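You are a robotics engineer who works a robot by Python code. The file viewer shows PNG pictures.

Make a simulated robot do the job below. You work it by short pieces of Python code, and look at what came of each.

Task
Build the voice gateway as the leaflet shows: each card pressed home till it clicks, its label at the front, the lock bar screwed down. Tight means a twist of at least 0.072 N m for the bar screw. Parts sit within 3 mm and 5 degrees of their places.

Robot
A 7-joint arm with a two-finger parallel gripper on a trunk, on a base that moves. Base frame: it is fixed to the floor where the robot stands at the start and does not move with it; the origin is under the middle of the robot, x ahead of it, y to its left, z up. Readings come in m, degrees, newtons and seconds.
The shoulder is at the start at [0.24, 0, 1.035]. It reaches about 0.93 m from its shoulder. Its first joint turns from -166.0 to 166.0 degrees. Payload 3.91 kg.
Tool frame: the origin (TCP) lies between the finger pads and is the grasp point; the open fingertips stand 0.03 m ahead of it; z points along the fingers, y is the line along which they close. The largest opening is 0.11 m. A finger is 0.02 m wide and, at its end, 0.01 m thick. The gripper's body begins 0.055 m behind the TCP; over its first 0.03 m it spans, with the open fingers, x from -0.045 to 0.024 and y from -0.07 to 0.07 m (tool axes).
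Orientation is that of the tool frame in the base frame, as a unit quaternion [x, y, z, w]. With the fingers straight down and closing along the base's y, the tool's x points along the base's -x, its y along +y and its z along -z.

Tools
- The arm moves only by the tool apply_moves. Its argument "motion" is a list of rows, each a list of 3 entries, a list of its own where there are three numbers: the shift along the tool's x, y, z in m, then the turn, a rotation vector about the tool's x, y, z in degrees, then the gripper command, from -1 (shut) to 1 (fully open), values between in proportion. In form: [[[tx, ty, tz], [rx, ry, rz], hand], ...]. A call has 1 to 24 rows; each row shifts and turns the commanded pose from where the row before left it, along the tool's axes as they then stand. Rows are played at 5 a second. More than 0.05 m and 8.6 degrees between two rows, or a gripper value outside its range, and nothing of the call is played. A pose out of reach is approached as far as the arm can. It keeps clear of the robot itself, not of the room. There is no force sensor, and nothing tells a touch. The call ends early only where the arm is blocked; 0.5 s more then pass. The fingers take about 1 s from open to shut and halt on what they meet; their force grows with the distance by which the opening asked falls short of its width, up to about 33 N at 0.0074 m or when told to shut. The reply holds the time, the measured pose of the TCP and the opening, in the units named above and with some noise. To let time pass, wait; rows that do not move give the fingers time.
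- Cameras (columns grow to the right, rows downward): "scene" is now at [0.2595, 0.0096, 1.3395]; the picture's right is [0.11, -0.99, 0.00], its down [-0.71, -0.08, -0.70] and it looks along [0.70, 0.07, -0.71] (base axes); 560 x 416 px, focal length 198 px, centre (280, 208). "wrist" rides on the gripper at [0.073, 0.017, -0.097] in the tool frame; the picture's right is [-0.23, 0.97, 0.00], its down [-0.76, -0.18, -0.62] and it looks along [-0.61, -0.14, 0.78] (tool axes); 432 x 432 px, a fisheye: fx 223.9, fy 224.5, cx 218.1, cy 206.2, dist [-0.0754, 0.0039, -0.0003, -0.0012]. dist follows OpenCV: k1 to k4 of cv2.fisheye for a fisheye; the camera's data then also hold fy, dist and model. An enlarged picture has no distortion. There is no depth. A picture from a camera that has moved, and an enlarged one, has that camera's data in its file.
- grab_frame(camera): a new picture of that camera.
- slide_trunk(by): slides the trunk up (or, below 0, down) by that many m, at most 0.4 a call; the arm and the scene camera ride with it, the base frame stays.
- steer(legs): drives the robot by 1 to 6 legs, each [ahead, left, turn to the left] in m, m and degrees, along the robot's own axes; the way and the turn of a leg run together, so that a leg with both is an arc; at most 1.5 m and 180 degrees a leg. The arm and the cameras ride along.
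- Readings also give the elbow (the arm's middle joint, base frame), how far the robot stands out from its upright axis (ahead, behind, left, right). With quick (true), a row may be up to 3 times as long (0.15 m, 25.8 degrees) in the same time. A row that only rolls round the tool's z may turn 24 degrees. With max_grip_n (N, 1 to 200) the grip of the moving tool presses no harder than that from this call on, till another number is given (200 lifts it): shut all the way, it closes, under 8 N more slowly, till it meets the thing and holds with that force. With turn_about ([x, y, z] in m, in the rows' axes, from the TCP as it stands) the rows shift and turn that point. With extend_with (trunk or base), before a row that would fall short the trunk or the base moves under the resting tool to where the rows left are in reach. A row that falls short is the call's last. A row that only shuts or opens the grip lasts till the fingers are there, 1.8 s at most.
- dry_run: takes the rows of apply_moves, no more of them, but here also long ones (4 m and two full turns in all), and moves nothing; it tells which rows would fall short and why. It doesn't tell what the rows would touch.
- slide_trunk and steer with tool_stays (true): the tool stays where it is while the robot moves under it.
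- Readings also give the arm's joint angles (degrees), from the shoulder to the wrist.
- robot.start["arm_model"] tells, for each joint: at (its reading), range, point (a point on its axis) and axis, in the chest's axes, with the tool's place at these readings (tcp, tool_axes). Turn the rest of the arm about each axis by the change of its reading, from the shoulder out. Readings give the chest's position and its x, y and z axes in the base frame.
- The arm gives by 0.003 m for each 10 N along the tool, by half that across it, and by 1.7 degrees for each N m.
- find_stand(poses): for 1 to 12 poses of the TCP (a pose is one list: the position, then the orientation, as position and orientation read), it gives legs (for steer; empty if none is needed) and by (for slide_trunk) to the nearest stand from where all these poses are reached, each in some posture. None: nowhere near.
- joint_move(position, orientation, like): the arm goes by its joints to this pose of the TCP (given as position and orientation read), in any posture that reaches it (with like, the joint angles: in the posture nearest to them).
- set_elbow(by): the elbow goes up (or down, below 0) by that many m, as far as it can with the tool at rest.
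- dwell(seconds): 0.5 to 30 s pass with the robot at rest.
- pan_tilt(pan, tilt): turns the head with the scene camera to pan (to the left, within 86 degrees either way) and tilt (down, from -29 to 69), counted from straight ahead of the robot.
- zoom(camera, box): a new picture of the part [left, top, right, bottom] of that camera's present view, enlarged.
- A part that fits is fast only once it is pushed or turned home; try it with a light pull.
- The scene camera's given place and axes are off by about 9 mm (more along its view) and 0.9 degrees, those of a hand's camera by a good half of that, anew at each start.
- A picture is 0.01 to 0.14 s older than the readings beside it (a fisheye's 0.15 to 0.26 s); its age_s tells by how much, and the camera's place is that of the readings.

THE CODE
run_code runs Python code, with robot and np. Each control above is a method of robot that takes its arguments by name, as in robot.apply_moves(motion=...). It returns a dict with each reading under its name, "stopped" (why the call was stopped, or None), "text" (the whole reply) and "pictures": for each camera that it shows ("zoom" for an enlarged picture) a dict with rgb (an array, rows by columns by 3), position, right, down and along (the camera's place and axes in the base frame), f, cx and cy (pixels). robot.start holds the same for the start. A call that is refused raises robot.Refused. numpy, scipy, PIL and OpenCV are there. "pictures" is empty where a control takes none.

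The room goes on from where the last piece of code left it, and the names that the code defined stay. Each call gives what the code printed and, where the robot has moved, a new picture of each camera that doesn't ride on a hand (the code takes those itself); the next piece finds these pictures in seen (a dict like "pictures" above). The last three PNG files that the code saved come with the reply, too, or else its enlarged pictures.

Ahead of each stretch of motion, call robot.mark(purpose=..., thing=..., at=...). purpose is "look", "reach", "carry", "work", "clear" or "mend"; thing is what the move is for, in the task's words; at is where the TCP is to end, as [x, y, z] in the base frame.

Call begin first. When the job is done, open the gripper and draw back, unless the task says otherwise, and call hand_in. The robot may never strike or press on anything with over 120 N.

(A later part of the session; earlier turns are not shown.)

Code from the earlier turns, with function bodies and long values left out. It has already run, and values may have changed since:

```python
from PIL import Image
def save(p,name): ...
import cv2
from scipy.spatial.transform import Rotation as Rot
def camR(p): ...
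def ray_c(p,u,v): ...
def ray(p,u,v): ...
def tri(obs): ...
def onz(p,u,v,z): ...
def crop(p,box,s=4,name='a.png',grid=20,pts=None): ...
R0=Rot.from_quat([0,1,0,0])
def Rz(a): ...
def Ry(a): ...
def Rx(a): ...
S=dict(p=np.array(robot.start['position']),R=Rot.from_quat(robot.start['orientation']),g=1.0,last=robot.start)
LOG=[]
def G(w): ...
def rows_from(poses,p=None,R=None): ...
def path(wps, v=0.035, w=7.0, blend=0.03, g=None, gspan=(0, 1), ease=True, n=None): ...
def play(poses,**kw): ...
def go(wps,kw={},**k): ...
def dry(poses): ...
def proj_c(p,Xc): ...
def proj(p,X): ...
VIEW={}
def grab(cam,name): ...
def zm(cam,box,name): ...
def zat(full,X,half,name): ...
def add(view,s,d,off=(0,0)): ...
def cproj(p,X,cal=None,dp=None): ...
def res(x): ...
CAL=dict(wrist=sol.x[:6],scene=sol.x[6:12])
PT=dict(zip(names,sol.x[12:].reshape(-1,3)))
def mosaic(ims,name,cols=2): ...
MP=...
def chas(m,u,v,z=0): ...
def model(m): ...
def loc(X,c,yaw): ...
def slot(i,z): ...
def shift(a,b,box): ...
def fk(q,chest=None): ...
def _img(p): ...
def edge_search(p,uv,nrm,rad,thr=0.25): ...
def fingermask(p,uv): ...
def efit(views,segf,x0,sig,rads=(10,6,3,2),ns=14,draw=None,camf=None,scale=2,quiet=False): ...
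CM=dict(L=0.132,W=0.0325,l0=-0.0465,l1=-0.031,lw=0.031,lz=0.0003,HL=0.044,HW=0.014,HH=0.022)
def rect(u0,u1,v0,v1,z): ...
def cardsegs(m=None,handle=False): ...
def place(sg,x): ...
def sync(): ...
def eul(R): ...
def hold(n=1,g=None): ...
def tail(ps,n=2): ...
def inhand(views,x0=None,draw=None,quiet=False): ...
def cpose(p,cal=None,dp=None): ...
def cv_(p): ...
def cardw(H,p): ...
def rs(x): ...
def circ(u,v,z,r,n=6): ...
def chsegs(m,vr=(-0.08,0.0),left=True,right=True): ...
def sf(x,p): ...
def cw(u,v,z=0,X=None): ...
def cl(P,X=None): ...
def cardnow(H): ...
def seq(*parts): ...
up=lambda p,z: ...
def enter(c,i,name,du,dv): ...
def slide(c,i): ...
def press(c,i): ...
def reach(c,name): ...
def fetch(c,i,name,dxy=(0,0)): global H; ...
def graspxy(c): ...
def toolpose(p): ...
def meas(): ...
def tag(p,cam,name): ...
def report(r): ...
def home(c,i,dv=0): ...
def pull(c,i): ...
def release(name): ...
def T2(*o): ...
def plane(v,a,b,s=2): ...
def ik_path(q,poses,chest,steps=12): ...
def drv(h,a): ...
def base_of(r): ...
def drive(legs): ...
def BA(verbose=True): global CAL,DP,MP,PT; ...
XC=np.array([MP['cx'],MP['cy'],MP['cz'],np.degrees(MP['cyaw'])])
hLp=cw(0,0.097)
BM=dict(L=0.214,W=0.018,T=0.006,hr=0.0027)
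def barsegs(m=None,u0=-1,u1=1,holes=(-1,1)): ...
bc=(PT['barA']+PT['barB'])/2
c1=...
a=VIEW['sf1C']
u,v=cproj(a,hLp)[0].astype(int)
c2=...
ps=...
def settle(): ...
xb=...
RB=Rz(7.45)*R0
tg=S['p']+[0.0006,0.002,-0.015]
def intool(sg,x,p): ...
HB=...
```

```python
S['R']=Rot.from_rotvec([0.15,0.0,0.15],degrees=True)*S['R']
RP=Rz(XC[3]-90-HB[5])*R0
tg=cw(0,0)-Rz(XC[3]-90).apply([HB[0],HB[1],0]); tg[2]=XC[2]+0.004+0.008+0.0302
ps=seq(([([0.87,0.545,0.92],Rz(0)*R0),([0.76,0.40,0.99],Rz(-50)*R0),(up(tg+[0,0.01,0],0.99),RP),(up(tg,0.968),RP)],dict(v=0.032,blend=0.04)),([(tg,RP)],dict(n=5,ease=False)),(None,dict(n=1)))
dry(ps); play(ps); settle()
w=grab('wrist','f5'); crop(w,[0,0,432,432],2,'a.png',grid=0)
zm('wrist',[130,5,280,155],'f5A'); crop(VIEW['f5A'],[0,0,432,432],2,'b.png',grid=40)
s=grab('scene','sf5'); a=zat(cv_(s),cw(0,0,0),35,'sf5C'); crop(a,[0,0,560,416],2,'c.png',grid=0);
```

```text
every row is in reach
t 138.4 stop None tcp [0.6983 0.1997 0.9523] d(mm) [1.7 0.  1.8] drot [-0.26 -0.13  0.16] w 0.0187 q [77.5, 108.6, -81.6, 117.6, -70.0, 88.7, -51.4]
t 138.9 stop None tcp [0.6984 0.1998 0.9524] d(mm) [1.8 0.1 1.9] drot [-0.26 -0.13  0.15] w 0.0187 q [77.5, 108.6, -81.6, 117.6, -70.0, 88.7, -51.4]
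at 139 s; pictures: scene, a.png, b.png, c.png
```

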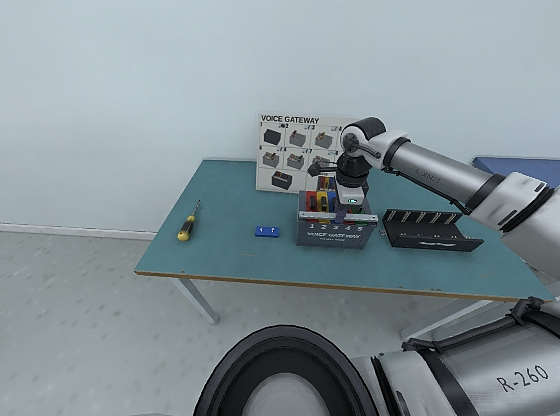

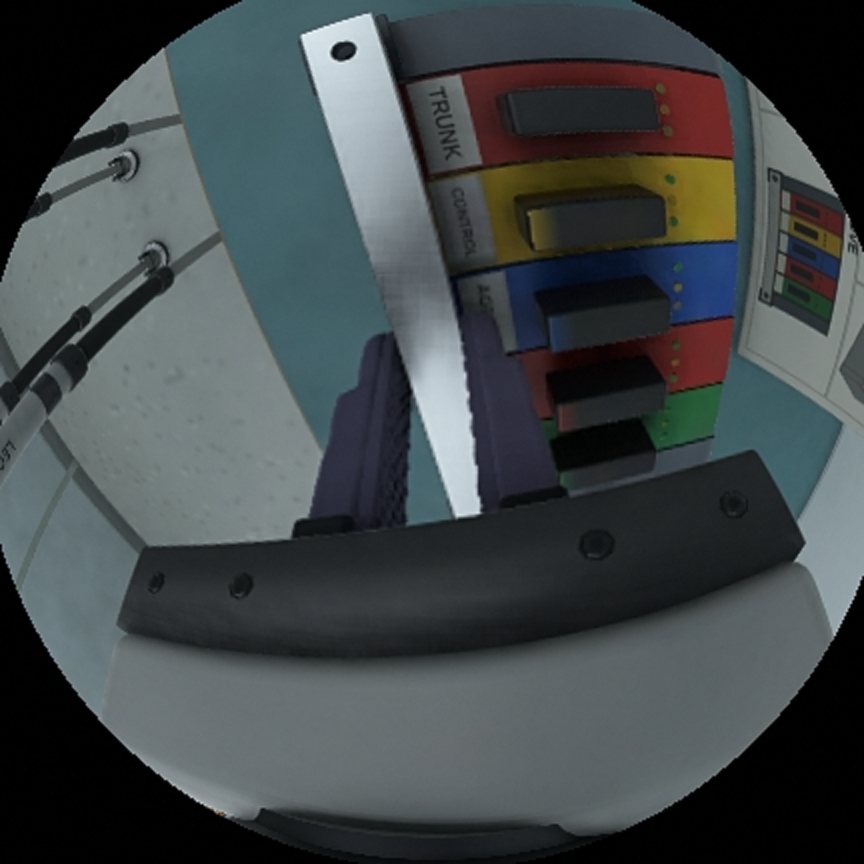

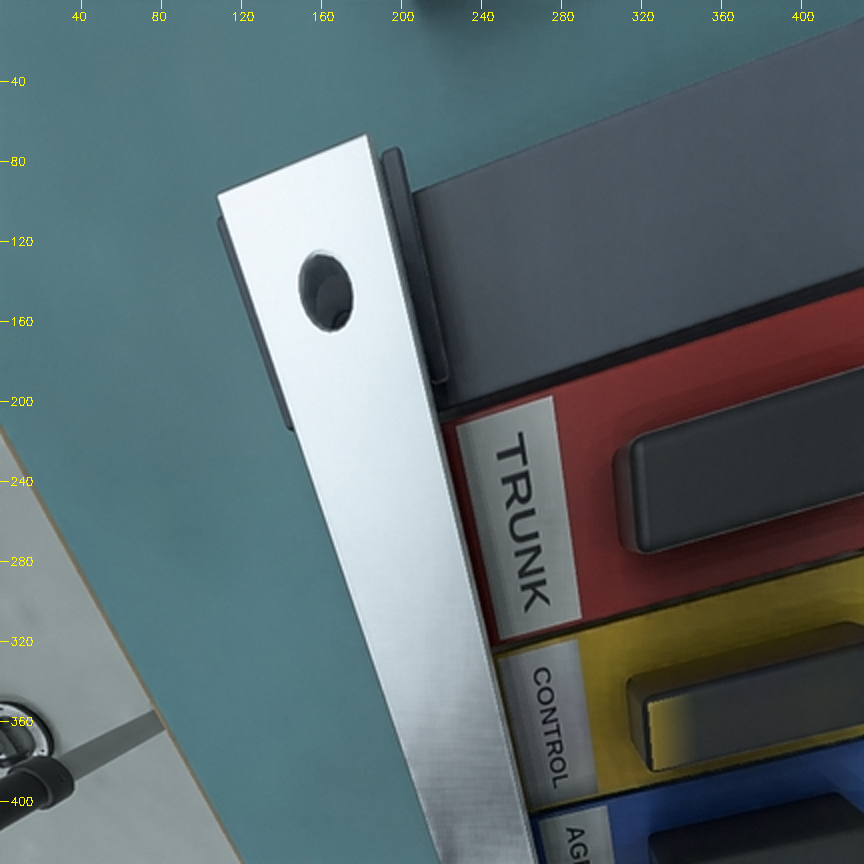

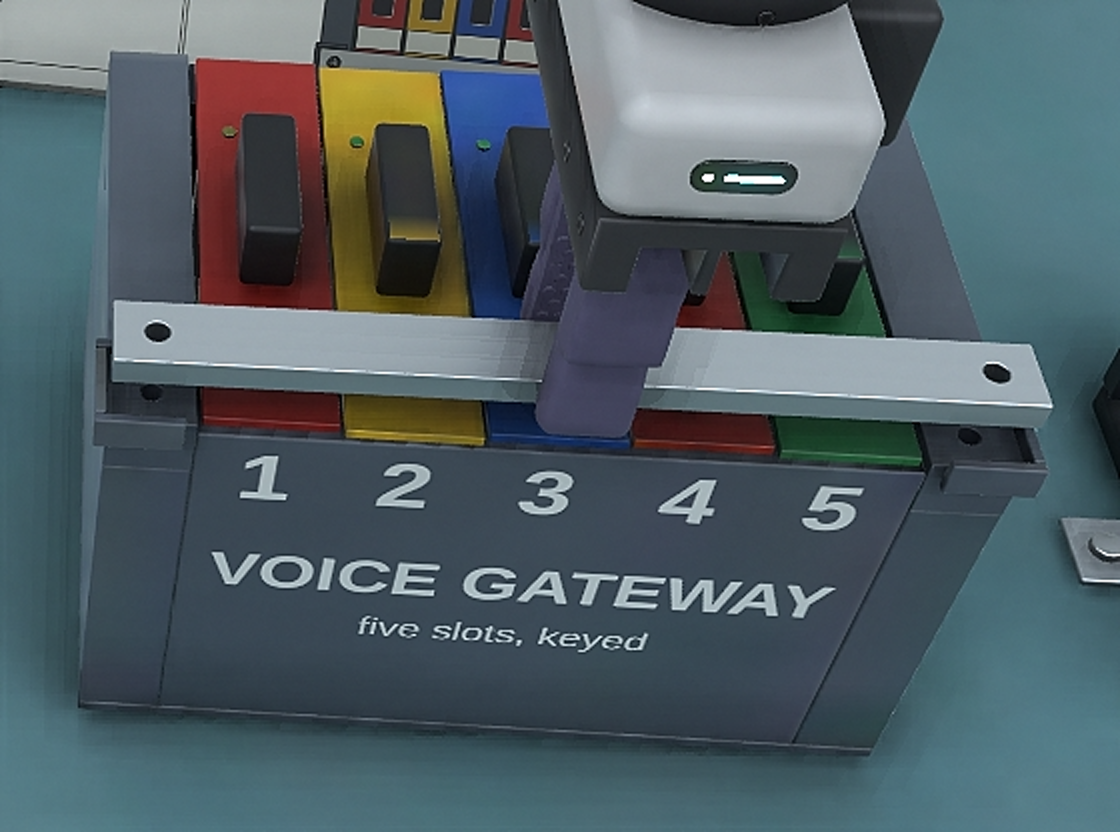

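```python
RM=dict(ui=0.0105,uo=0.013,zr=0.003,ei=0.1085,eo=0.111,ve=0.0885,hr=0.003,pf=-0.0096,vo=0.1077,vi=0.086,bo=0.1253)
CO={1:[0.0586,0.068],2:[0.0572,0.0350],3:[0.0586,0.0004],4:[0.0590,-0.0338],5:[0.0585,-0.068]}
def pocket(m,s,parts='fbeh'):
    L=[]; z=m['zr']
    if 'f' in parts: L+=[[(-m['uo'],s*(m['ve']+.001),z),(-m['uo'],s*(m['eo']-.001),z)]]
    if 'F' in parts: L+=[[(-m['ui'],s*(m['ve']+.001),z),(-m['ui'],s*(m['ei']-.001),z)]]
    if 'b' in parts: L+=[[(m['uo'],s*(m['ve']+.001),z),(m['uo'],s*(m['eo']-.001),z)]]
    if 'B' in parts: L+=[[(m['ui'],s*(m['ve']+.001),z),(m['ui'],s*(m['ei']-.001),z)]]
    if 'e' in parts: L+=[[(-m['ui'],s*m['eo'],z),(m['ui'],s*m['eo'],z)]]
    if 'E' in parts: L+=[[(-m['ui']+.002,s*m['ei'],z),(m['ui']-.002,s*m['ei'],z)]]
    if 'h' in parts: L+=circ(0,s*0.097,0,m['hr'],8)
    if 'o' in parts: L+=[[(0.018,s*m['vo'],0),(0.12,s*m['vo'],0)]]
    if 'i' in parts: L+=[[(0.018,s*m['vi'],0),(0.12,s*m['vi'],0)]]
    if 'k' in parts: L+=[[(m['bo'],s*(m['vi']+.002),0),(m['bo'],s*(m['vo']-.002),0)]]
    return L
def labels(co,ids):
    L=[]
    for i in ids:
        u,v=co[i]; L+=[[(u+CM[k],v-0.0145,0.0004),(u+CM[k],v+0.0145,0.0004)] for k in ('l0','l1')]
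    return L
# fit: model numbers + one pose per standing place
spec={'e1R':lambda m,co:pocket(m,-1,'fbehok')+labels(co,[5,4]),'e1L':lambda m,co:pocket(m,1,'fbehok')+labels(co,[1,2,3,4]),
      'g6hR':lambda m,co:pocket(m,-1,'fFbeho')+labels(co,[5]),'w20hL':lambda m,co:pocket(m,1,'fFbeho')+labels(co,[1]),
      'w10hL':lambda m,co:pocket(m,1,'fFbeho'),'w10hR':lambda m,co:pocket(m,-1,'fbeho'),'w10L':lambda m,co:pocket(m,1,'ok'),'w10W':lambda m,co:pocket(m,-1,'ok')}
sts=sorted({VIEW[v]['stand'] for v in spec}); mk=['ui','uo','zr','eo','hr','vo','bo']
def unpack(x):
    m=dict(RM,**dict(zip(mk,x[:7]))); co={i:[x[6+i],CO[i][1]] for i in CO}; return m,co,dict(zip(sts,x[12:].reshape(-1,6)))
def sf(x,p):
    m,co,ps_=unpack(x); return place(np.array(spec[p['name']](m,co),float),ps_[p['stand']])
x0=np.r_[[RM[k] for k in mk],[CO[i][0] for i in CO],np.tile(np.r_[XC[:3],0,0,XC[3]],len(sts))]
sg=np.r_[[.0005,.0005,.001,.0005,.0003,.0003,.0005],[.001]*5,np.tile([.0015,.0015,.0015,.1,.1,.15],len(sts))]
x=efit(list(spec),sf,x0,sg,rads=(9,5,3,2),draw='a.png',scale=1,quiet=True); m,co,ps_=unpack(x); print({k:round(float(v),4) for k,v in m.items()},co); print(ps_)
```

```text
{'ui': 0.01, 'uo': 0.0133, 'zr': 0.0041, 'ei': 0.1085, 'eo': 0.1106, 've': 0.0885, 'hr': 0.0027, 'pf': -0.0096, 'vo': 0.1077, 'vi': 0.086, 'bo': 0.1258} {1: [np.float64(0.05864137616014781), 0.068], 2: [np.float64(0.057082397560397916), 0.035], 3: [np.float64(0.05831479524785241), 0.0004], 4: [np.float64(0.05877436210060182), -0.0338], 5: [np.float64(0.0578758983830048), -0.068]}
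{13: array([ 0.6956,  0.201 ,  0.9082, -0.1893, -0.0382,  2.4229]), 23: array([0.6957, 0.2015, 0.9081, 0.0086, 0.0009, 2.5237]), 57: array([ 0.6965,  0.2016,  0.9091, -0.0135, -0.0047,  2.517 ]), 59: array([ 0.6964,  0.2008,  0.9111, -0.1552, -0.0233,  2.7013])}
at 139 s; pictures: a.png
```

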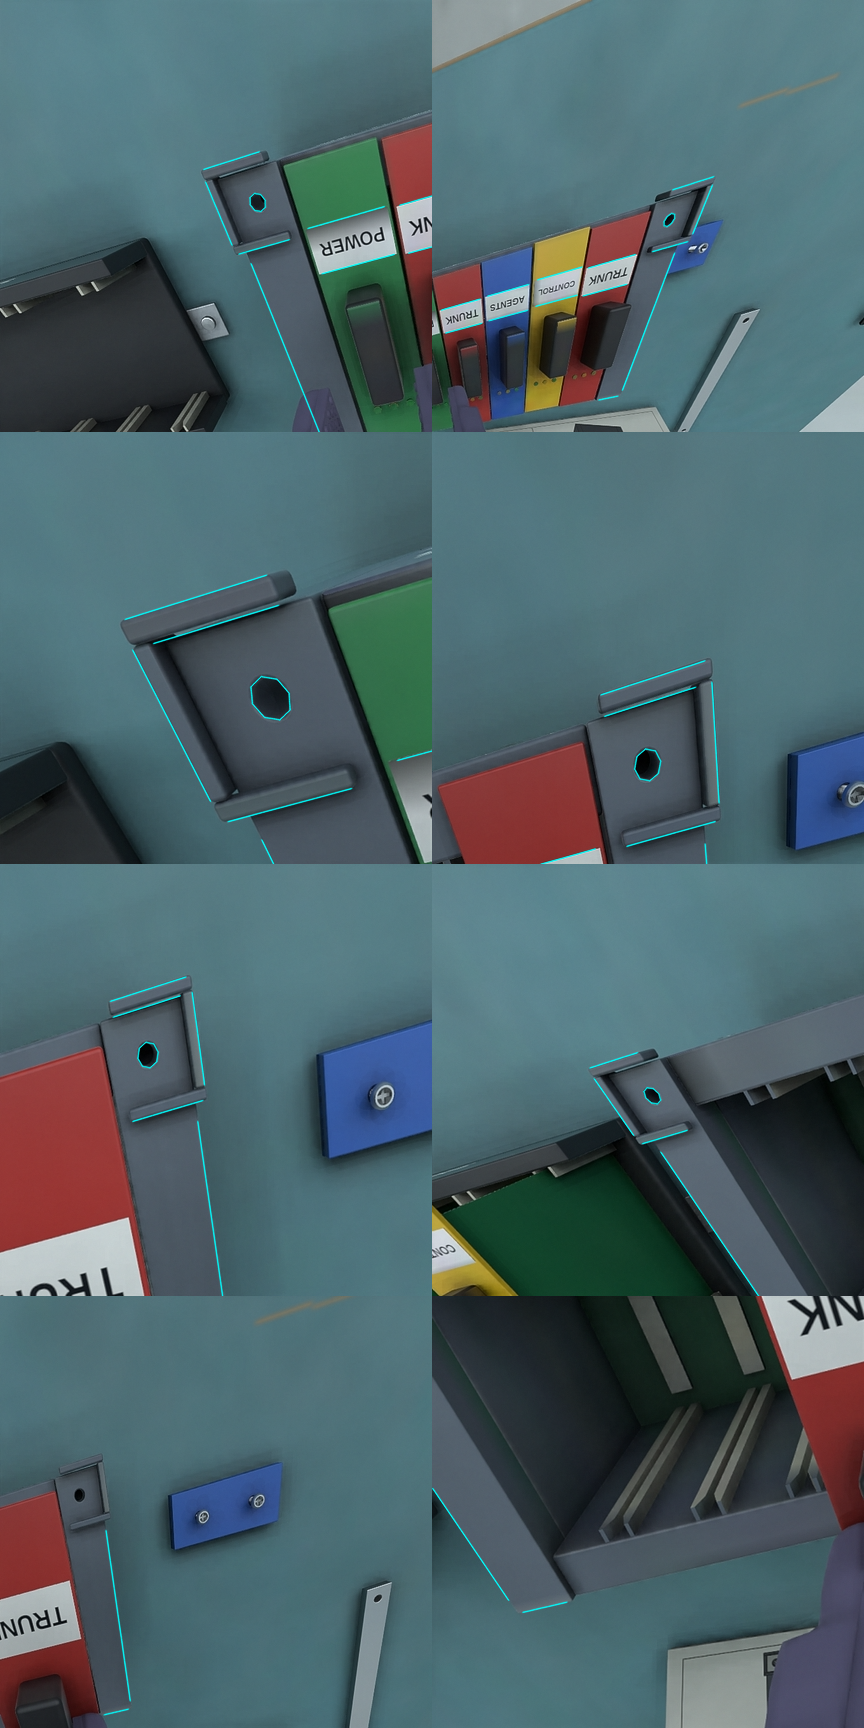

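```python
RM.update({k:float(v) for k,v in m.items()}); CO={i:[float(co[i][0]),co[i][1]] for i in co}
def barcheck(tagn,draw='a.png',X0=None):
    global HB
    zm('wrist',[130,0,280,150],tagn+'A'); zm('wrist',[250,5,400,155],tagn+'B'); zm('wrist',[170,110,380,320],tagn+'C')
    def sf(x,p):
        k=p['name'][-1]
        L=dict(A=pocket(RM,1,'bo')+labels(CO,[1,2]),B=pocket(RM,1,'ok')+[[(CO[i][0]+0.066,CO[i][1]-.014,0),(CO[i][0]+0.066,CO[i][1]+.014,0)] for i in (1,2)],
               C=[[(CO[i][0]+0.066,CO[i][1]-.014,0),(CO[i][0]+0.066,CO[i][1]+.014,0)] for i in (3,4,5)]+labels(CO,[3])[1:])[k]
        return place(np.array(L,float),x)
    x=efit([tagn+k for k in 'ABC'],sf,np.r_[XC[:3],0,0,XC[3]] if X0 is None else X0,[.002,.002,.002,.15,.15,.3],rads=(9,5,3,2),draw=draw,scale=2)
    hb=efit([tagn+'A',tagn+'C'],lambda x,p:intool(barsegs(u1=(-0.012 if p['name'][-1]=='A' else 0.07),u0=(-1 if p['name'][-1]=='A' else -0.03),holes=())[:(3 if p['name'][-1]=='A' else 1)],x,p),HB,[.001,.0005,.0007,.2,.3,.3],rads=(5,3,2),quiet=True); print('bar in hand',hb); HB=hb
    P=intool(np.array([[(-0.097,0,-0.008),(0.097,0,-0.008)]]),hb,VIEW[tagn+'A'])[0]
    Q=Rot.from_euler('xyz',x[3:],degrees=True); E=Q.inv().apply(P-x[:3])-[[0,0.097,0],[0,-0.097,0]]
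    print('chassis',x,'\nbar underside at left, right hole (mm)',(E*1000).round(2).tolist()); return x,E
xcn,E=barcheck('f5')
```

```text
efit n 185 of 196 med 0.14 sd [0.     0.0001 0.0003 0.06   0.1153 0.0398]
bar in hand [-0.0007  0.0005 -0.0209 -0.0444  0.0093 -0.243 ]
chassis [ 0.6971  0.201   0.9094 -0.0367 -0.0897  2.4874] 
bar underside at left, right hole (mm) [[1.54, -0.74, 13.79], [2.14, -0.74, 14.53]]
at 139 s; pictures: a.png
```

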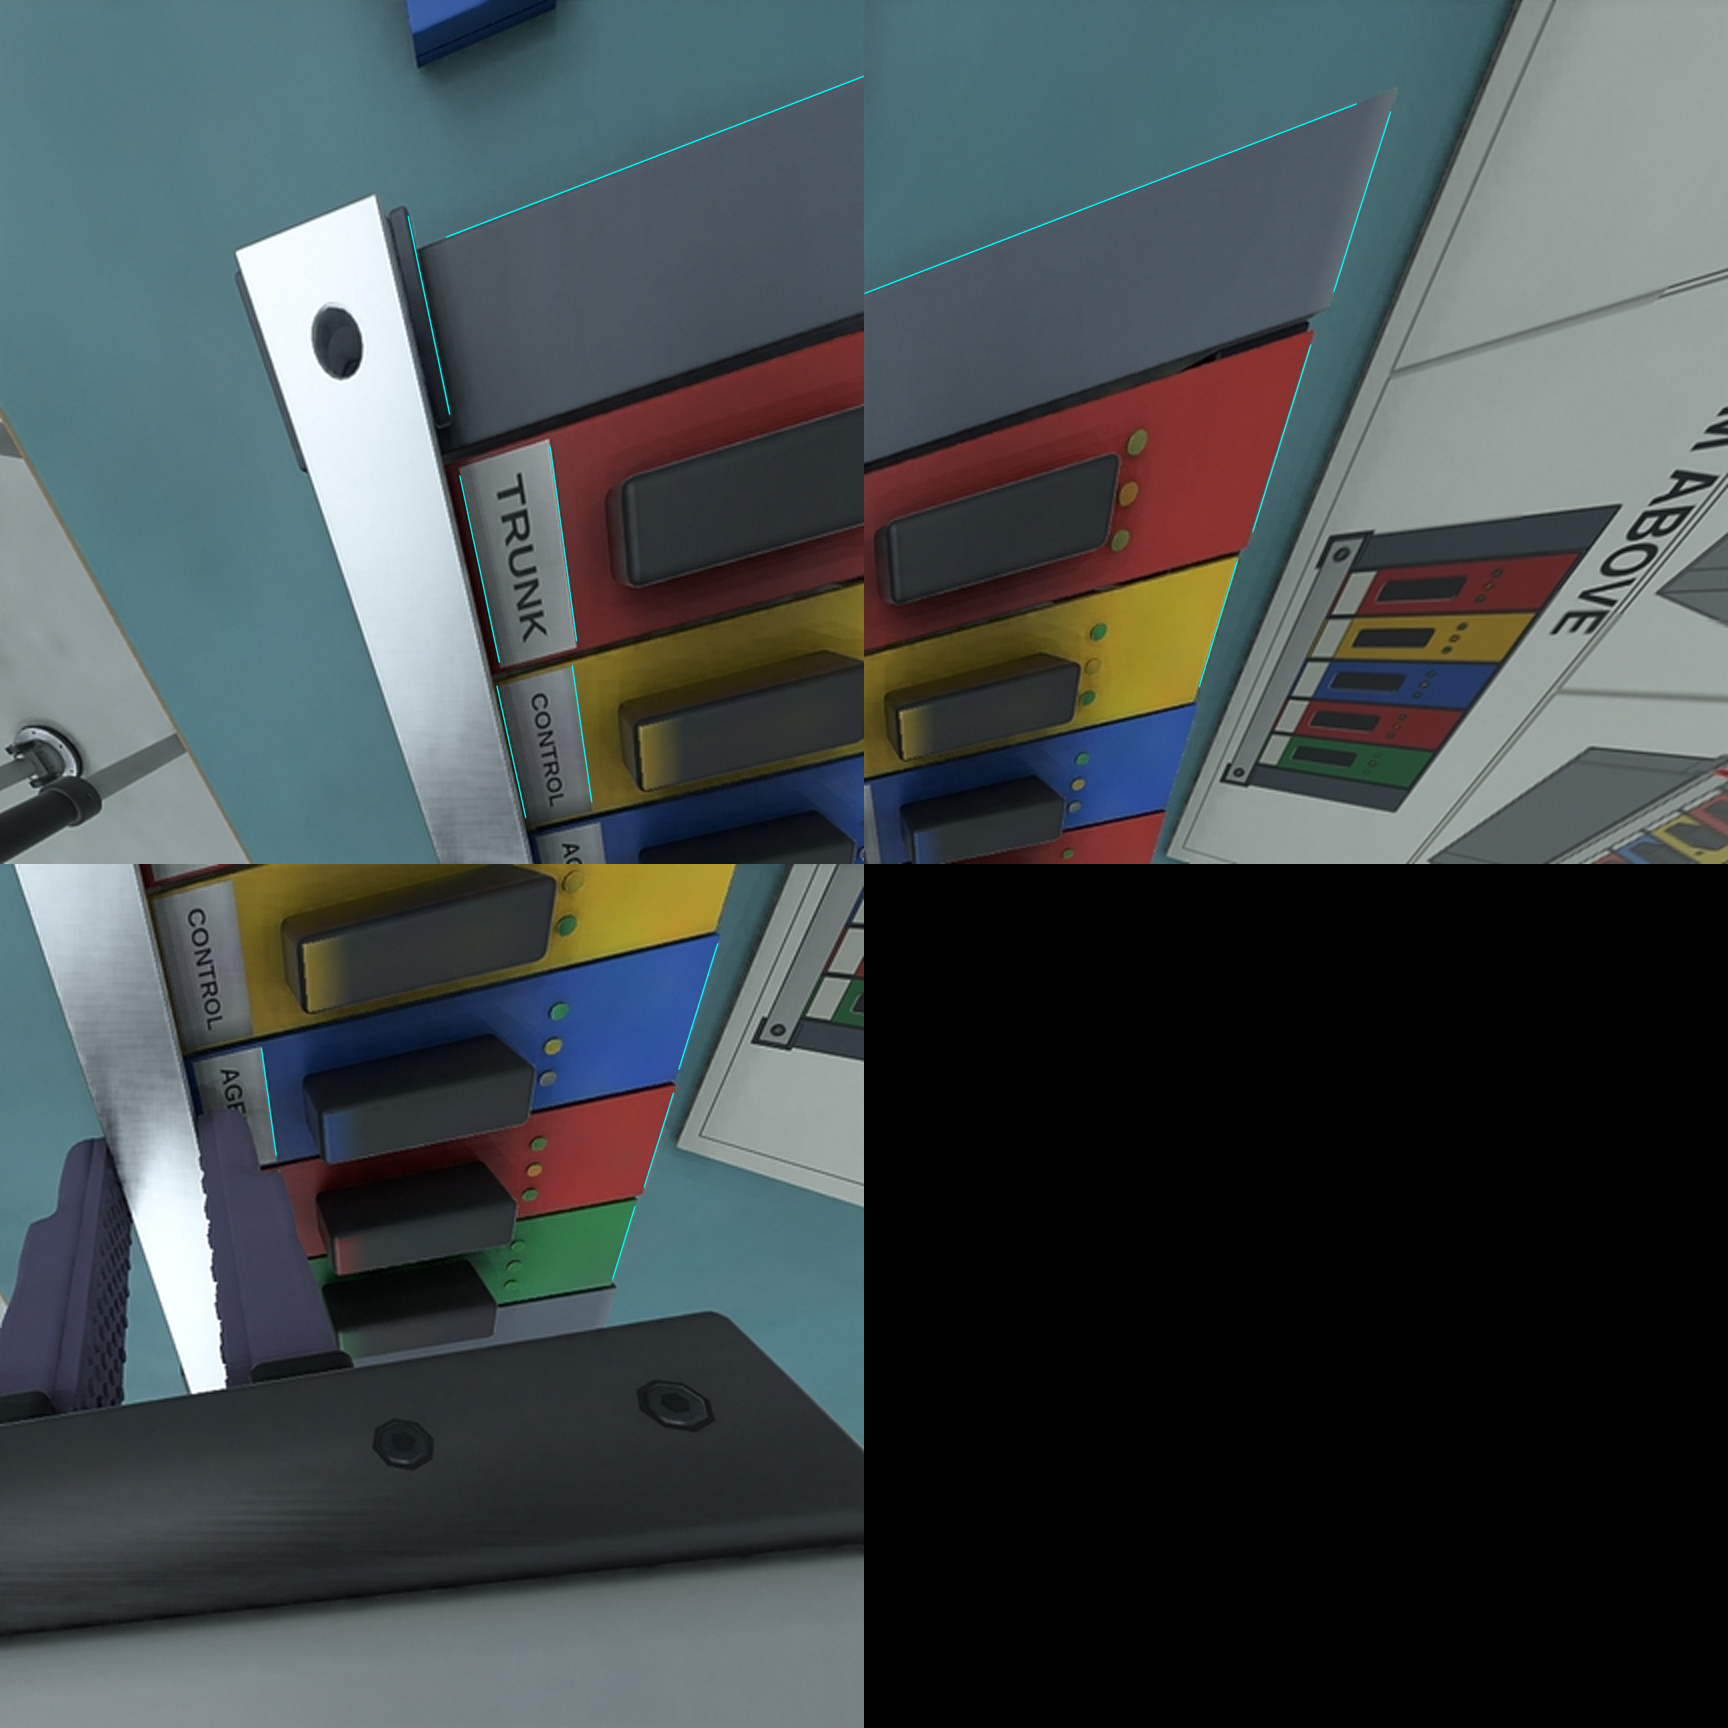

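```python
def nudge(du,dv,dz,dyaw=0,n=3,droll=0):
    q=S['p']+Rz(XC[3]).apply([du,dv,dz]); Q=Rz(dyaw)*Rx(droll)*S['R']
    play(path([(q,Q)],n=n,ease=False)); settle()
nudge(-0.0017,0.0007,-0.008,-0.16,n=4,droll=0.15)
xcn,E=barcheck('f6',draw=None); crop(VIEW['f6A'],[60,60,300,300],3,'a.png',grid=40);
```

```text
t 140.1 stop None tcp [0.6977 0.2015 0.9429] d(mm) [2.8 1.2 0.4] drot [ 0.08  0.   -0.23] w 0.0187 q [77.7, 107.9, -82.5, 118.1, -70.6, 87.9, -50.8]
t 140.6 stop None tcp [0.6977 0.2016 0.9428] d(mm) [2.8 1.3 0.3] drot [ 0.08  0.01 -0.22] w 0.0187 q [77.7, 107.8, -82.5, 118.1, -70.6, 87.9, -50.8]
efit n 185 of 196 med 0.18 sd [0.     0.0001 0.0002 0.0526 0.1081 0.0363]
bar in hand [-0.0005  0.0005 -0.0206 -0.0656  0.0476 -0.2091]
chassis [ 0.6973  0.2023  0.9084 -0.0837 -0.1204  2.3759] 
bar underside at left, right hole (mm) [[1.31, -0.11, 6.36], [0.58, -0.1, 5.14]]
at 141 s; pictures: scene, a.png
```

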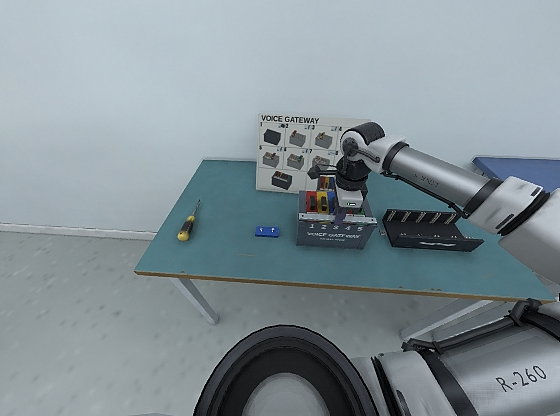

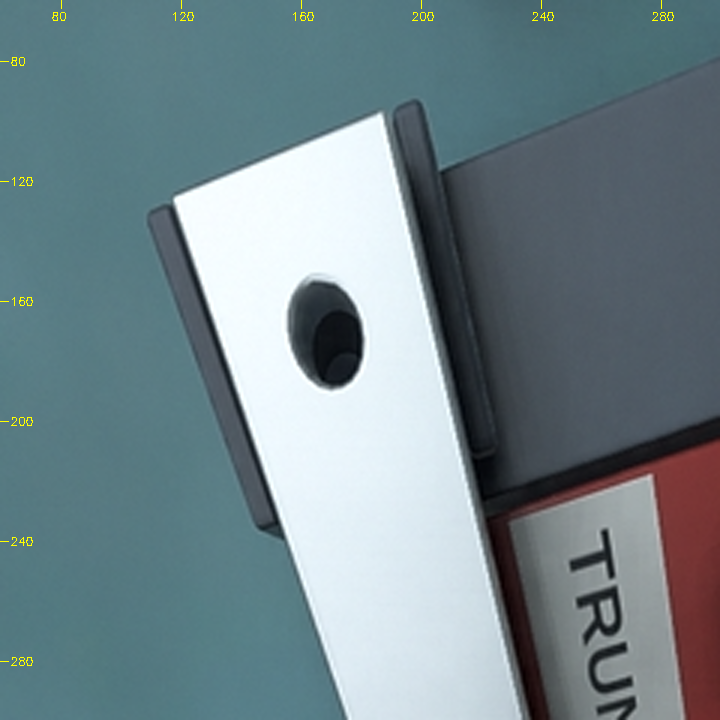

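```python
q=S['p']+Rz(XC[3]).apply([-0.0011,0.0,0]); Q=Rz(0.1)*Rx(-0.1)*S['R']
play([(q+[0,0,z],Q,-1.0) for z in (0,-0.0005,-0.0015,-0.003,-0.0045)]); settle()
xcn,E=barcheck('f7',draw=None); crop(VIEW['f7A'],[60,60,300,300],3,'a.png',grid=40)
s=grab('scene','sf7'); a=zat(cv_(s),cw(0,0,0),35,'sf7C'); crop(a,[20,130,560,290],3,'c.png',grid=0);
```

```text
t 141.8 stop None tcp [0.6962 0.2011 0.9413] d(mm) [2.4 0.9 3.2] drot [ 0.67 -0.08 -0.09] w 0.0187 q [77.9, 107.4, -82.6, 118.2, -70.7, 87.6, -51.0]
t 142.3 stop None tcp [0.6962 0.2011 0.9413] d(mm) [2.4 0.9 3.2] drot [ 0.66 -0.06 -0.1 ] w 0.0187 q [77.9, 107.4, -82.6, 118.2, -70.7, 87.6, -51.0]
efit n 187 of 196 med 0.15 sd [0.     0.0001 0.0002 0.0513 0.1029 0.0355]
bar in hand [-0.0006  0.0005 -0.0205 -0.0712  0.0896 -0.1093]
chassis [ 0.6964  0.2021  0.9091 -0.1017 -0.092   2.5503] 
bar underside at left, right hole (mm) [[0.46, -0.0, 5.27], [0.25, 0.02, 2.22]]
at 142 s; pictures: scene, a.png, c.png
```

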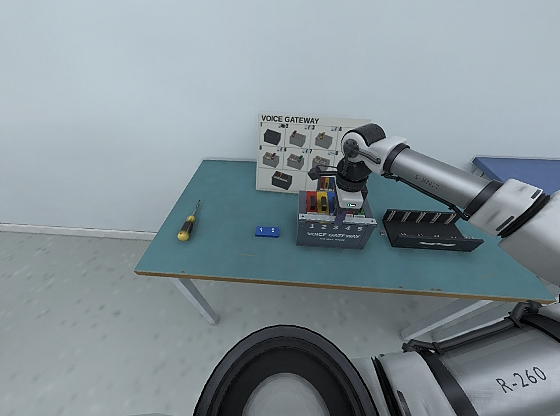

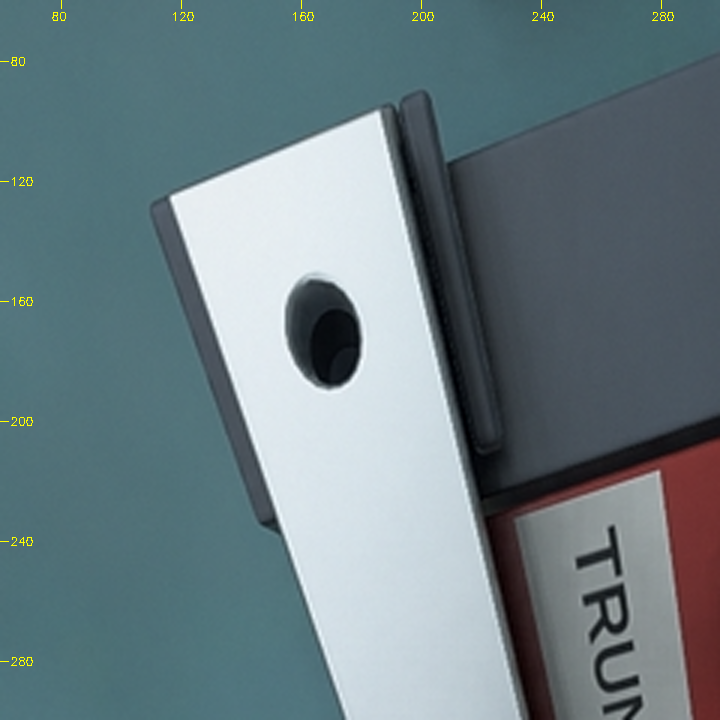

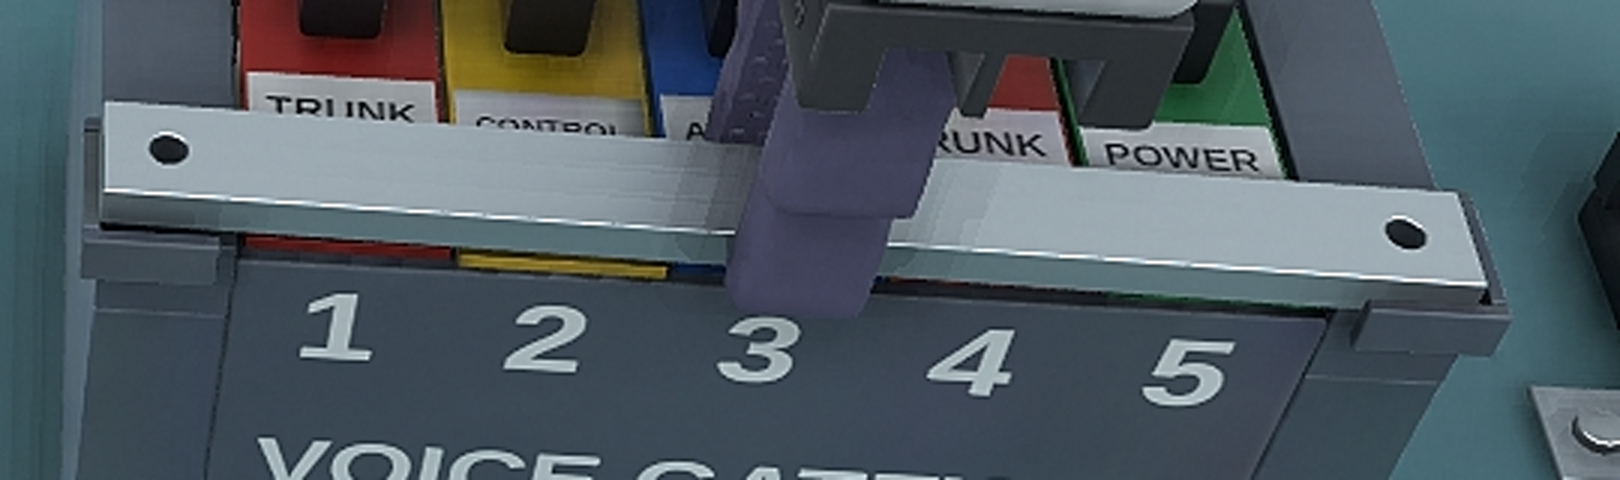

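```python
q=S['p'].copy(); Q=Rz(0.12)*S['R']
play([(q+Rz(XC[3]).apply(d),Q,-1.0) for d in ([-0.0002,-0.0006,0.0005],[-0.0004,-0.0012,0.0005],[-0.0004,-0.0016,0.0])]); settle()
xcn,E=barcheck('f8',draw=None); crop(VIEW['f8A'],[60,60,300,300],3,'a.png',grid=40)
s=grab('scene','sf8'); a=zat(cv_(s),cw(0,0,0),35,'sf8C'); crop(a,[20,130,560,290],3,'c.png',grid=0);
```

```text
t 143.2 stop None tcp [0.6959 0.1992 0.9383] d(mm) [2.4 0.6 0.2] drot [-0.14 -0.27  0.09] w 0.0187 q [78.0, 107.6, -82.8, 118.6, -71.4, 87.5, -51.1]
t 143.7 stop None tcp [0.6959 0.1993 0.9381] d(mm) [2.5 0.6 0.1] drot [-0.21 -0.25  0.08] w 0.0187 q [77.9, 107.6, -82.9, 118.6, -71.4, 87.5, -51.1]
efit n 185 of 196 med 0.14 sd [0.     0.0001 0.0002 0.0468 0.0995 0.0329]
bar in hand [-0.0009  0.0005 -0.0209 -0.0641 -0.0614 -0.0983]
chassis [ 0.6963  0.2015  0.9078 -0.078  -0.1195  2.4874] 
bar underside at left, right hole (mm) [[-0.43, -1.39, 1.23], [0.62, -1.39, 1.74]]
at 144 s; pictures: scene, a.png, c.png
```

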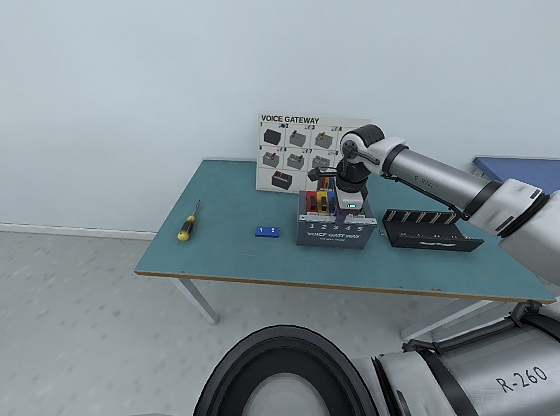

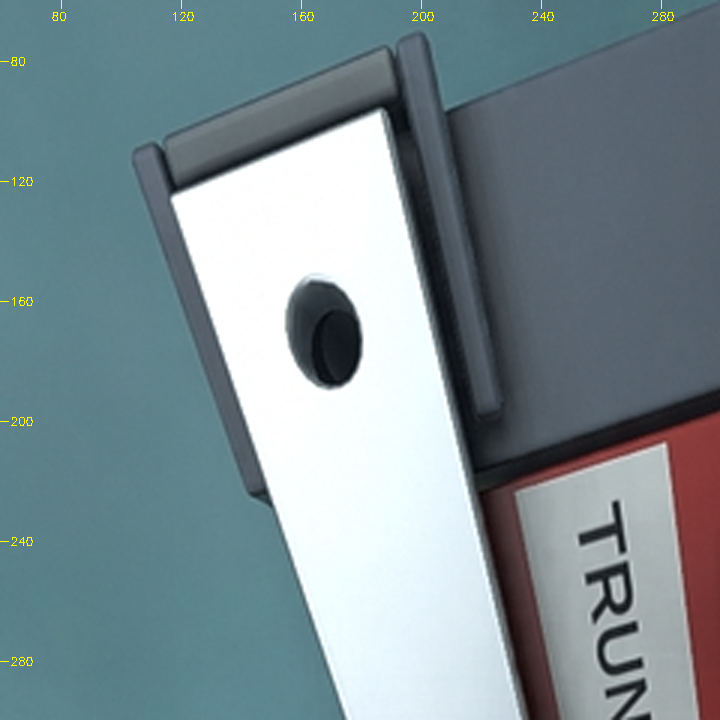

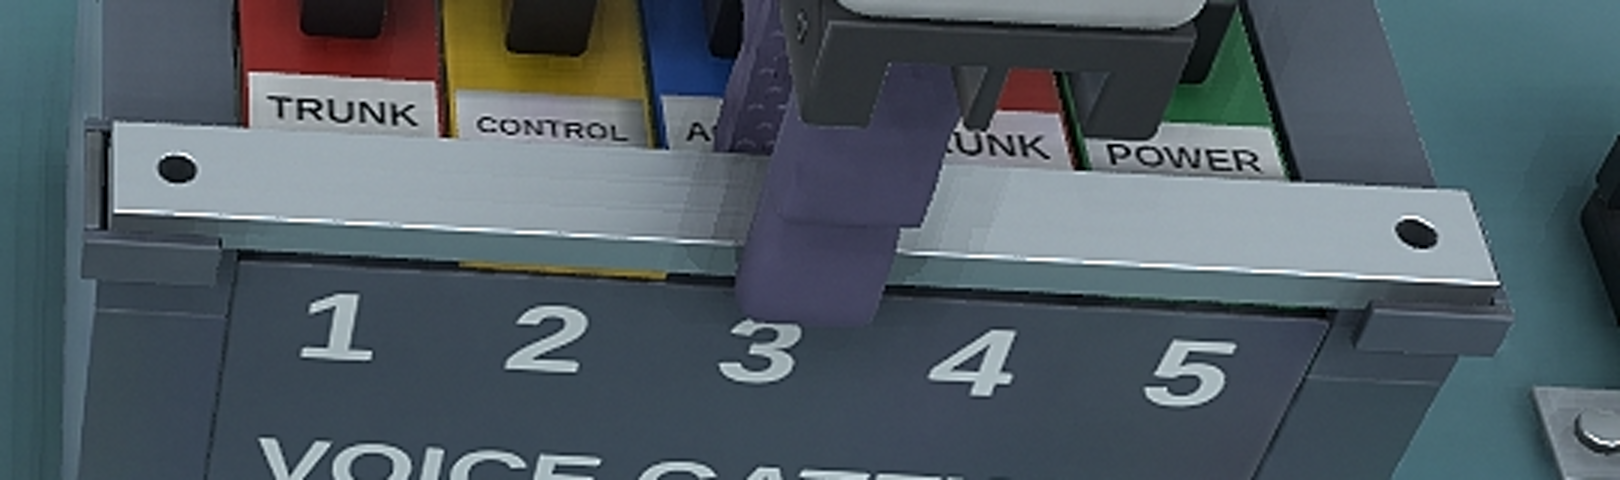

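```python
a=zm('wrist',[140,0,212,72],'f8H')
Qc=Rot.from_euler('xyz',xcn[3:],degrees=True)
for ztop in (0.008,0.0092):
    x=efit(['f8H'],lambda x,p:place(np.array(circ(x[0],0.097+x[1],ztop,x[2],12)),xcn),[-0.0004,-0.001,0.0032],[.001,.001,.0005],rads=(8,4,2),quiet=True); print(ztop,x*1000)
c=crop(a,[130,130,330,330],4,None,grid=20)
g=np.clip((c/255.)**0.6*255,0,255).astype(np.uint8).copy()
th=np.linspace(0,2*np.pi,40)
for (u,v,z,r_,col) in ((0,0.097,0,0.0027,(255,0,0)),(x[0],0.097+x[1],0.0092,x[2],(0,255,0)),(x[0],0.097+x[1],0.0012,x[2]-0.0004,(0,255,255))):
    P=xcn[:3]+Qc.apply(np.c_[u+r_*np.cos(th),v+r_*np.sin(th),np.full(40,z)]); uv=(cproj(a,P,CAL,{})-130+.5)*4-.5
    for q_ in uv: cv2.circle(g,tuple(int(round(t)) for t in q_),1,col,-1)
Image.fromarray(g).save('a.png')
```

```text
0.008 [-1.0096 -0.8248  3.3697]
0.0092 [-0.8438 -1.1064  3.3349]
at 144 s; pictures: a.png
```

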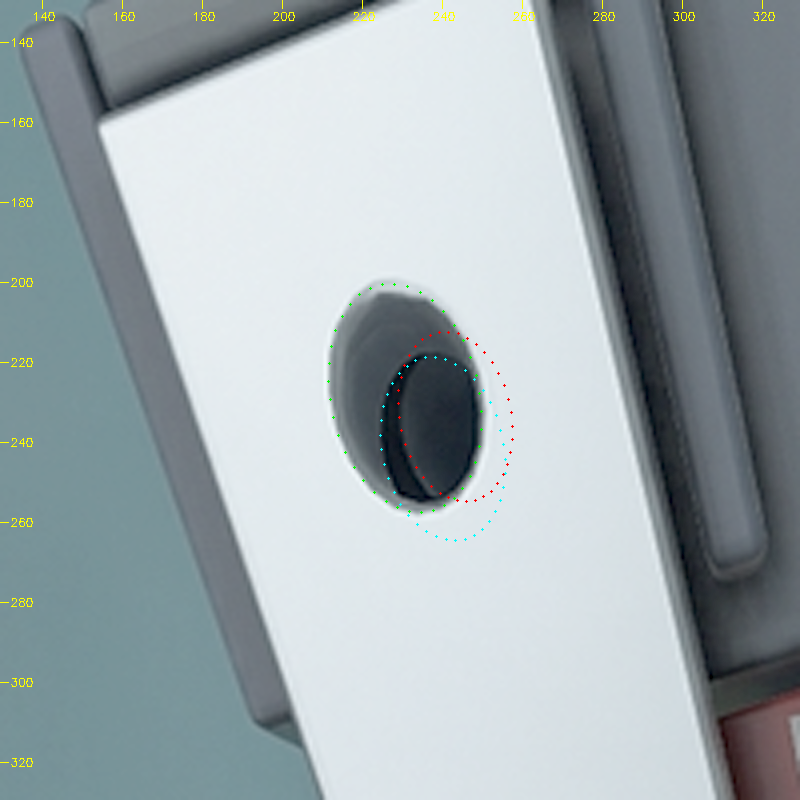

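```python
def holeoff(name,xc,ztop):
    a=zm('wrist',[140,0,212,72],name)
    x=efit([name],lambda x,p:place(np.array(circ(x[0],0.097+x[1],ztop,x[2],12)),xc),[0,0,0.0033],[.001,.001,.0003],rads=(10,5,2),quiet=True); print('hole offset',x*1000); return x
q=S['p']+Rz(XC[3]).apply([0.0004,0.0011,0]); Q=Rz(-0.22)*S['R']
play([(q+[0,0,z],Q,-1.0) for z in (0,0,-0.0005,-0.0012)]); settle()
xcn,E=barcheck('f9',draw=None); holeoff('f9H',xcn,0.008+E[0,2]); crop(VIEW['f9H'],[130,100,330,330],4,'a.png',grid=0);
```

```text
t 144.8 stop None tcp [0.6959 0.1991 0.9387] d(mm) [ 2.1 -0.6  1.8] drot [-0.19 -0.09  0.17] w 0.0187 q [77.7, 107.7, -82.9, 118.6, -71.4, 87.6, -50.9]
t 145.3 stop None tcp [0.6959 0.1991 0.9387] d(mm) [ 2.1 -0.6  1.8] drot [-0.19 -0.08  0.17] w 0.0187 q [77.7, 107.7, -82.9, 118.5, -71.3, 87.6, -50.9]
efit n 186 of 196 med 0.14 sd [0.     0.0001 0.0002 0.0462 0.0995 0.0323]
bar in hand [-0.0009  0.0004 -0.0211 -0.0739 -0.1397 -0.0984]
chassis [ 0.6964  0.2009  0.9083 -0.0339 -0.1156  2.4495] 
bar underside at left, right hole (mm) [[-0.5, -0.89, 0.82], [0.25, -0.89, 1.66]]
hole offset [-0.8962 -0.5719  3.346 ]
at 145 s; pictures: scene, a.png
```

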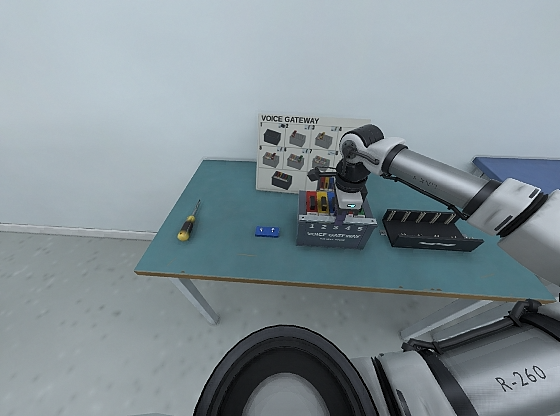

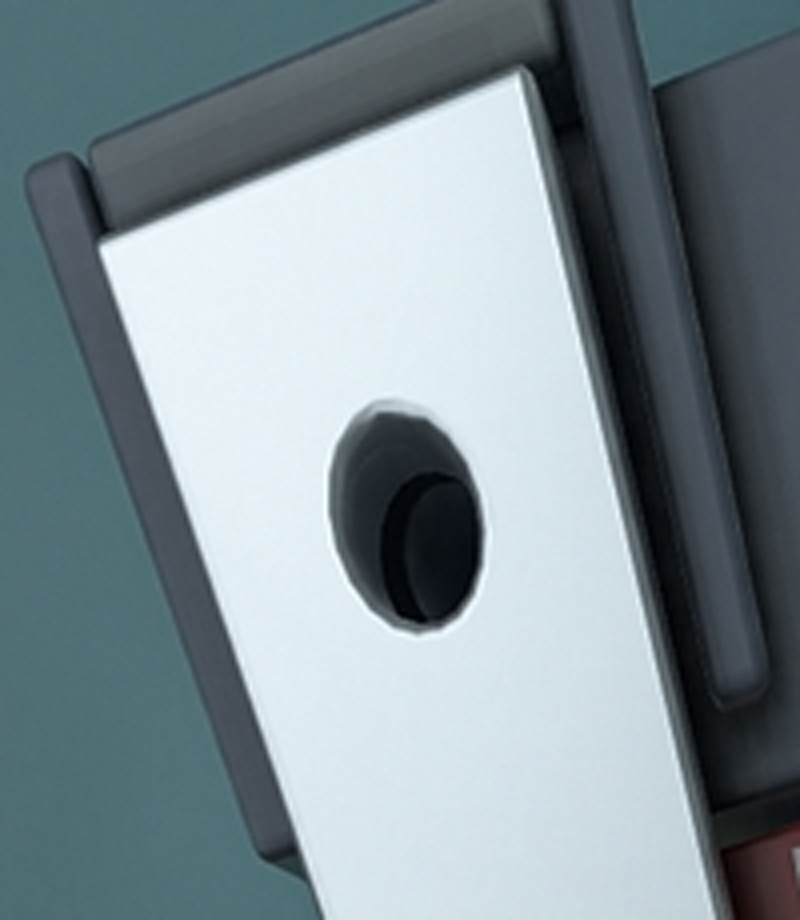

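```python
q=S['p']+Rz(XC[3]).apply([0.0007,0.0004,0.0008]); Q=Rz(-0.2)*S['R']
play([(q,Q,-1.0),(q,Q,-1.0)]); settle()
xcn,E=barcheck('f10',draw=None); holeoff('f10H',xcn,0.008+E[0,2]); crop(VIEW['f10H'],[130,100,330,330],4,'a.png',grid=0);
```

```text
t 146.0 stop None tcp [0.6957 0.2003 0.9375] d(mm) [ 1.3  0.1 -0.1] drot [-0.3   0.02  0.09] w 0.0187 q [77.6, 107.7, -83.0, 118.5, -71.3, 87.6, -50.6]
t 146.5 stop None tcp [0.6959 0.2003 0.9375] d(mm) [ 1.4  0.1 -0.1] drot [-0.31  0.01  0.01] w 0.0187 q [77.6, 107.7, -83.0, 118.5, -71.3, 87.6, -50.5]
efit n 185 of 196 med 0.14 sd [0.     0.0001 0.0002 0.0464 0.1003 0.0323]
bar in hand [-0.0008  0.0004 -0.0209 -0.0927 -0.094  -0.0335]
chassis [ 0.6958  0.2013  0.9071 -0.1426 -0.0915  2.4617] 
bar underside at left, right hole (mm) [[0.56, -0.34, 1.2], [0.25, -0.34, 1.91]]
hole offset [0.1988 0.0131 3.3404]
at 147 s; pictures: scene, a.png
```

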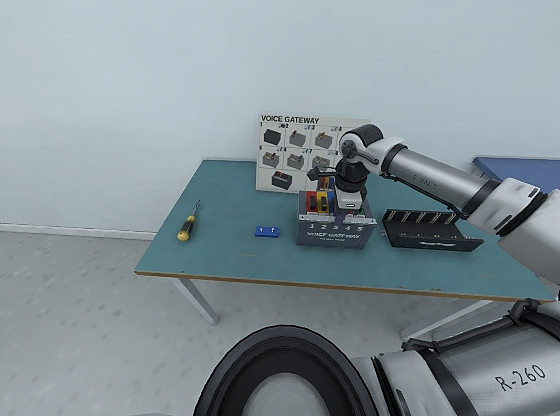

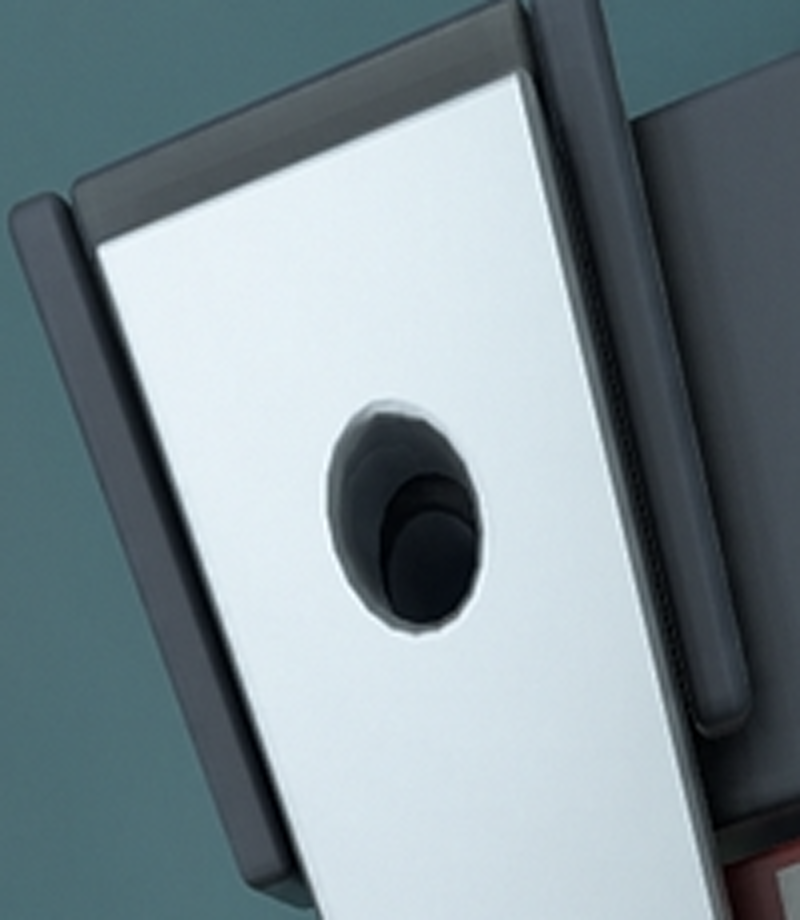

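```python
robot.mark(purpose='clear',thing='lock bar',at=[float(S['p'][0]),float(S['p'][1]),0.975])
play([(S['p'],S['R'],G(0.028))]*2)
zm('wrist',[130,0,280,150],'f11A'); holeoff('f11H',xcn,0.0085)
SB=PT['scB']; RS=Rz(35)*R0
tg=np.array([SB[0],SB[1],SB[2]+0.03+0.010])
robot.mark(purpose='reach',thing='first bar screw',at=[float(SB[0]),float(SB[1]),float(SB[2]+0.026)])
ps=seq(([(up(S['p'],0.965),None)],dict(n=3,ease=False)),([([0.685,0.25,0.985],Rz(-55)*R0),([0.715,0.385,0.965],Rz(25)*R0),(up(tg,0.90),RS),(up(tg,0.865),RS)],dict(v=0.03,w=8,blend=0.03,g=G(0.02),gspan=(0.2,0.5))),([(tg,RS)],dict(n=5,ease=False)))
for q in ps: print(q[0],eul(q[1])[2])
dry(ps)
crop(VIEW['f11H'],[130,100,330,330],4,'a.png',grid=0);
```

```text
t 147.5 stop None tcp [0.6963 0.1986 0.9384] d(mm) [ 1.8 -1.5  0.8] drot [-0.25 -0.07 -0.05] w 0.0278 q [77.7, 107.7, -83.0, 118.6, -71.4, 87.5, -50.4]
hole offset [ 0.5042 -1.1422  3.4052]
[0.6945 0.2002 0.9468] -87.61
[0.6945 0.2002 0.9559] -87.61
[0.6945 0.2002 0.965 ] -87.61
[0.6936 0.2051 0.967 ] -84.41
[0.6916 0.2154 0.9711] -77.63
[0.6893 0.2276 0.976 ] -69.65
[0.687  0.2398 0.9809] -61.68
[0.6864 0.2524 0.9835] -53.7
[0.6885 0.2657 0.9827] -45.72
[0.6915 0.2791 0.9807] -37.74
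[0.6945 0.2926 0.9787] -29.76
[0.6975 0.3061 0.9767] -21.78
[0.7004 0.3195 0.9747] -13.81
[0.7034 0.333  0.9727] -5.83
[0.7064 0.3464 0.9707] 2.15
[0.7094 0.3599 0.9687] 10.13
[0.7124 0.3733 0.9666] 18.11
[0.7161 0.3835 0.9559] 25.61
[0.7207 0.3885 0.9317] 30.13
[0.7252 0.3913 0.9023] 34.64
[0.7261 0.3919 0.877 ] 35.0
[0.7261 0.3919 0.865 ] 35.0
[0.7261 0.3919 0.8608] 35.0
[0.7261 0.3919 0.8566] 35.0
[0.7261 0.3919 0.8524] 35.0
[0.7261 0.3919 0.8482] 35.0
[0.7261 0.3919 0.844 ] 35.0
every row is in reach
at 148 s; pictures: scene, a.png
```

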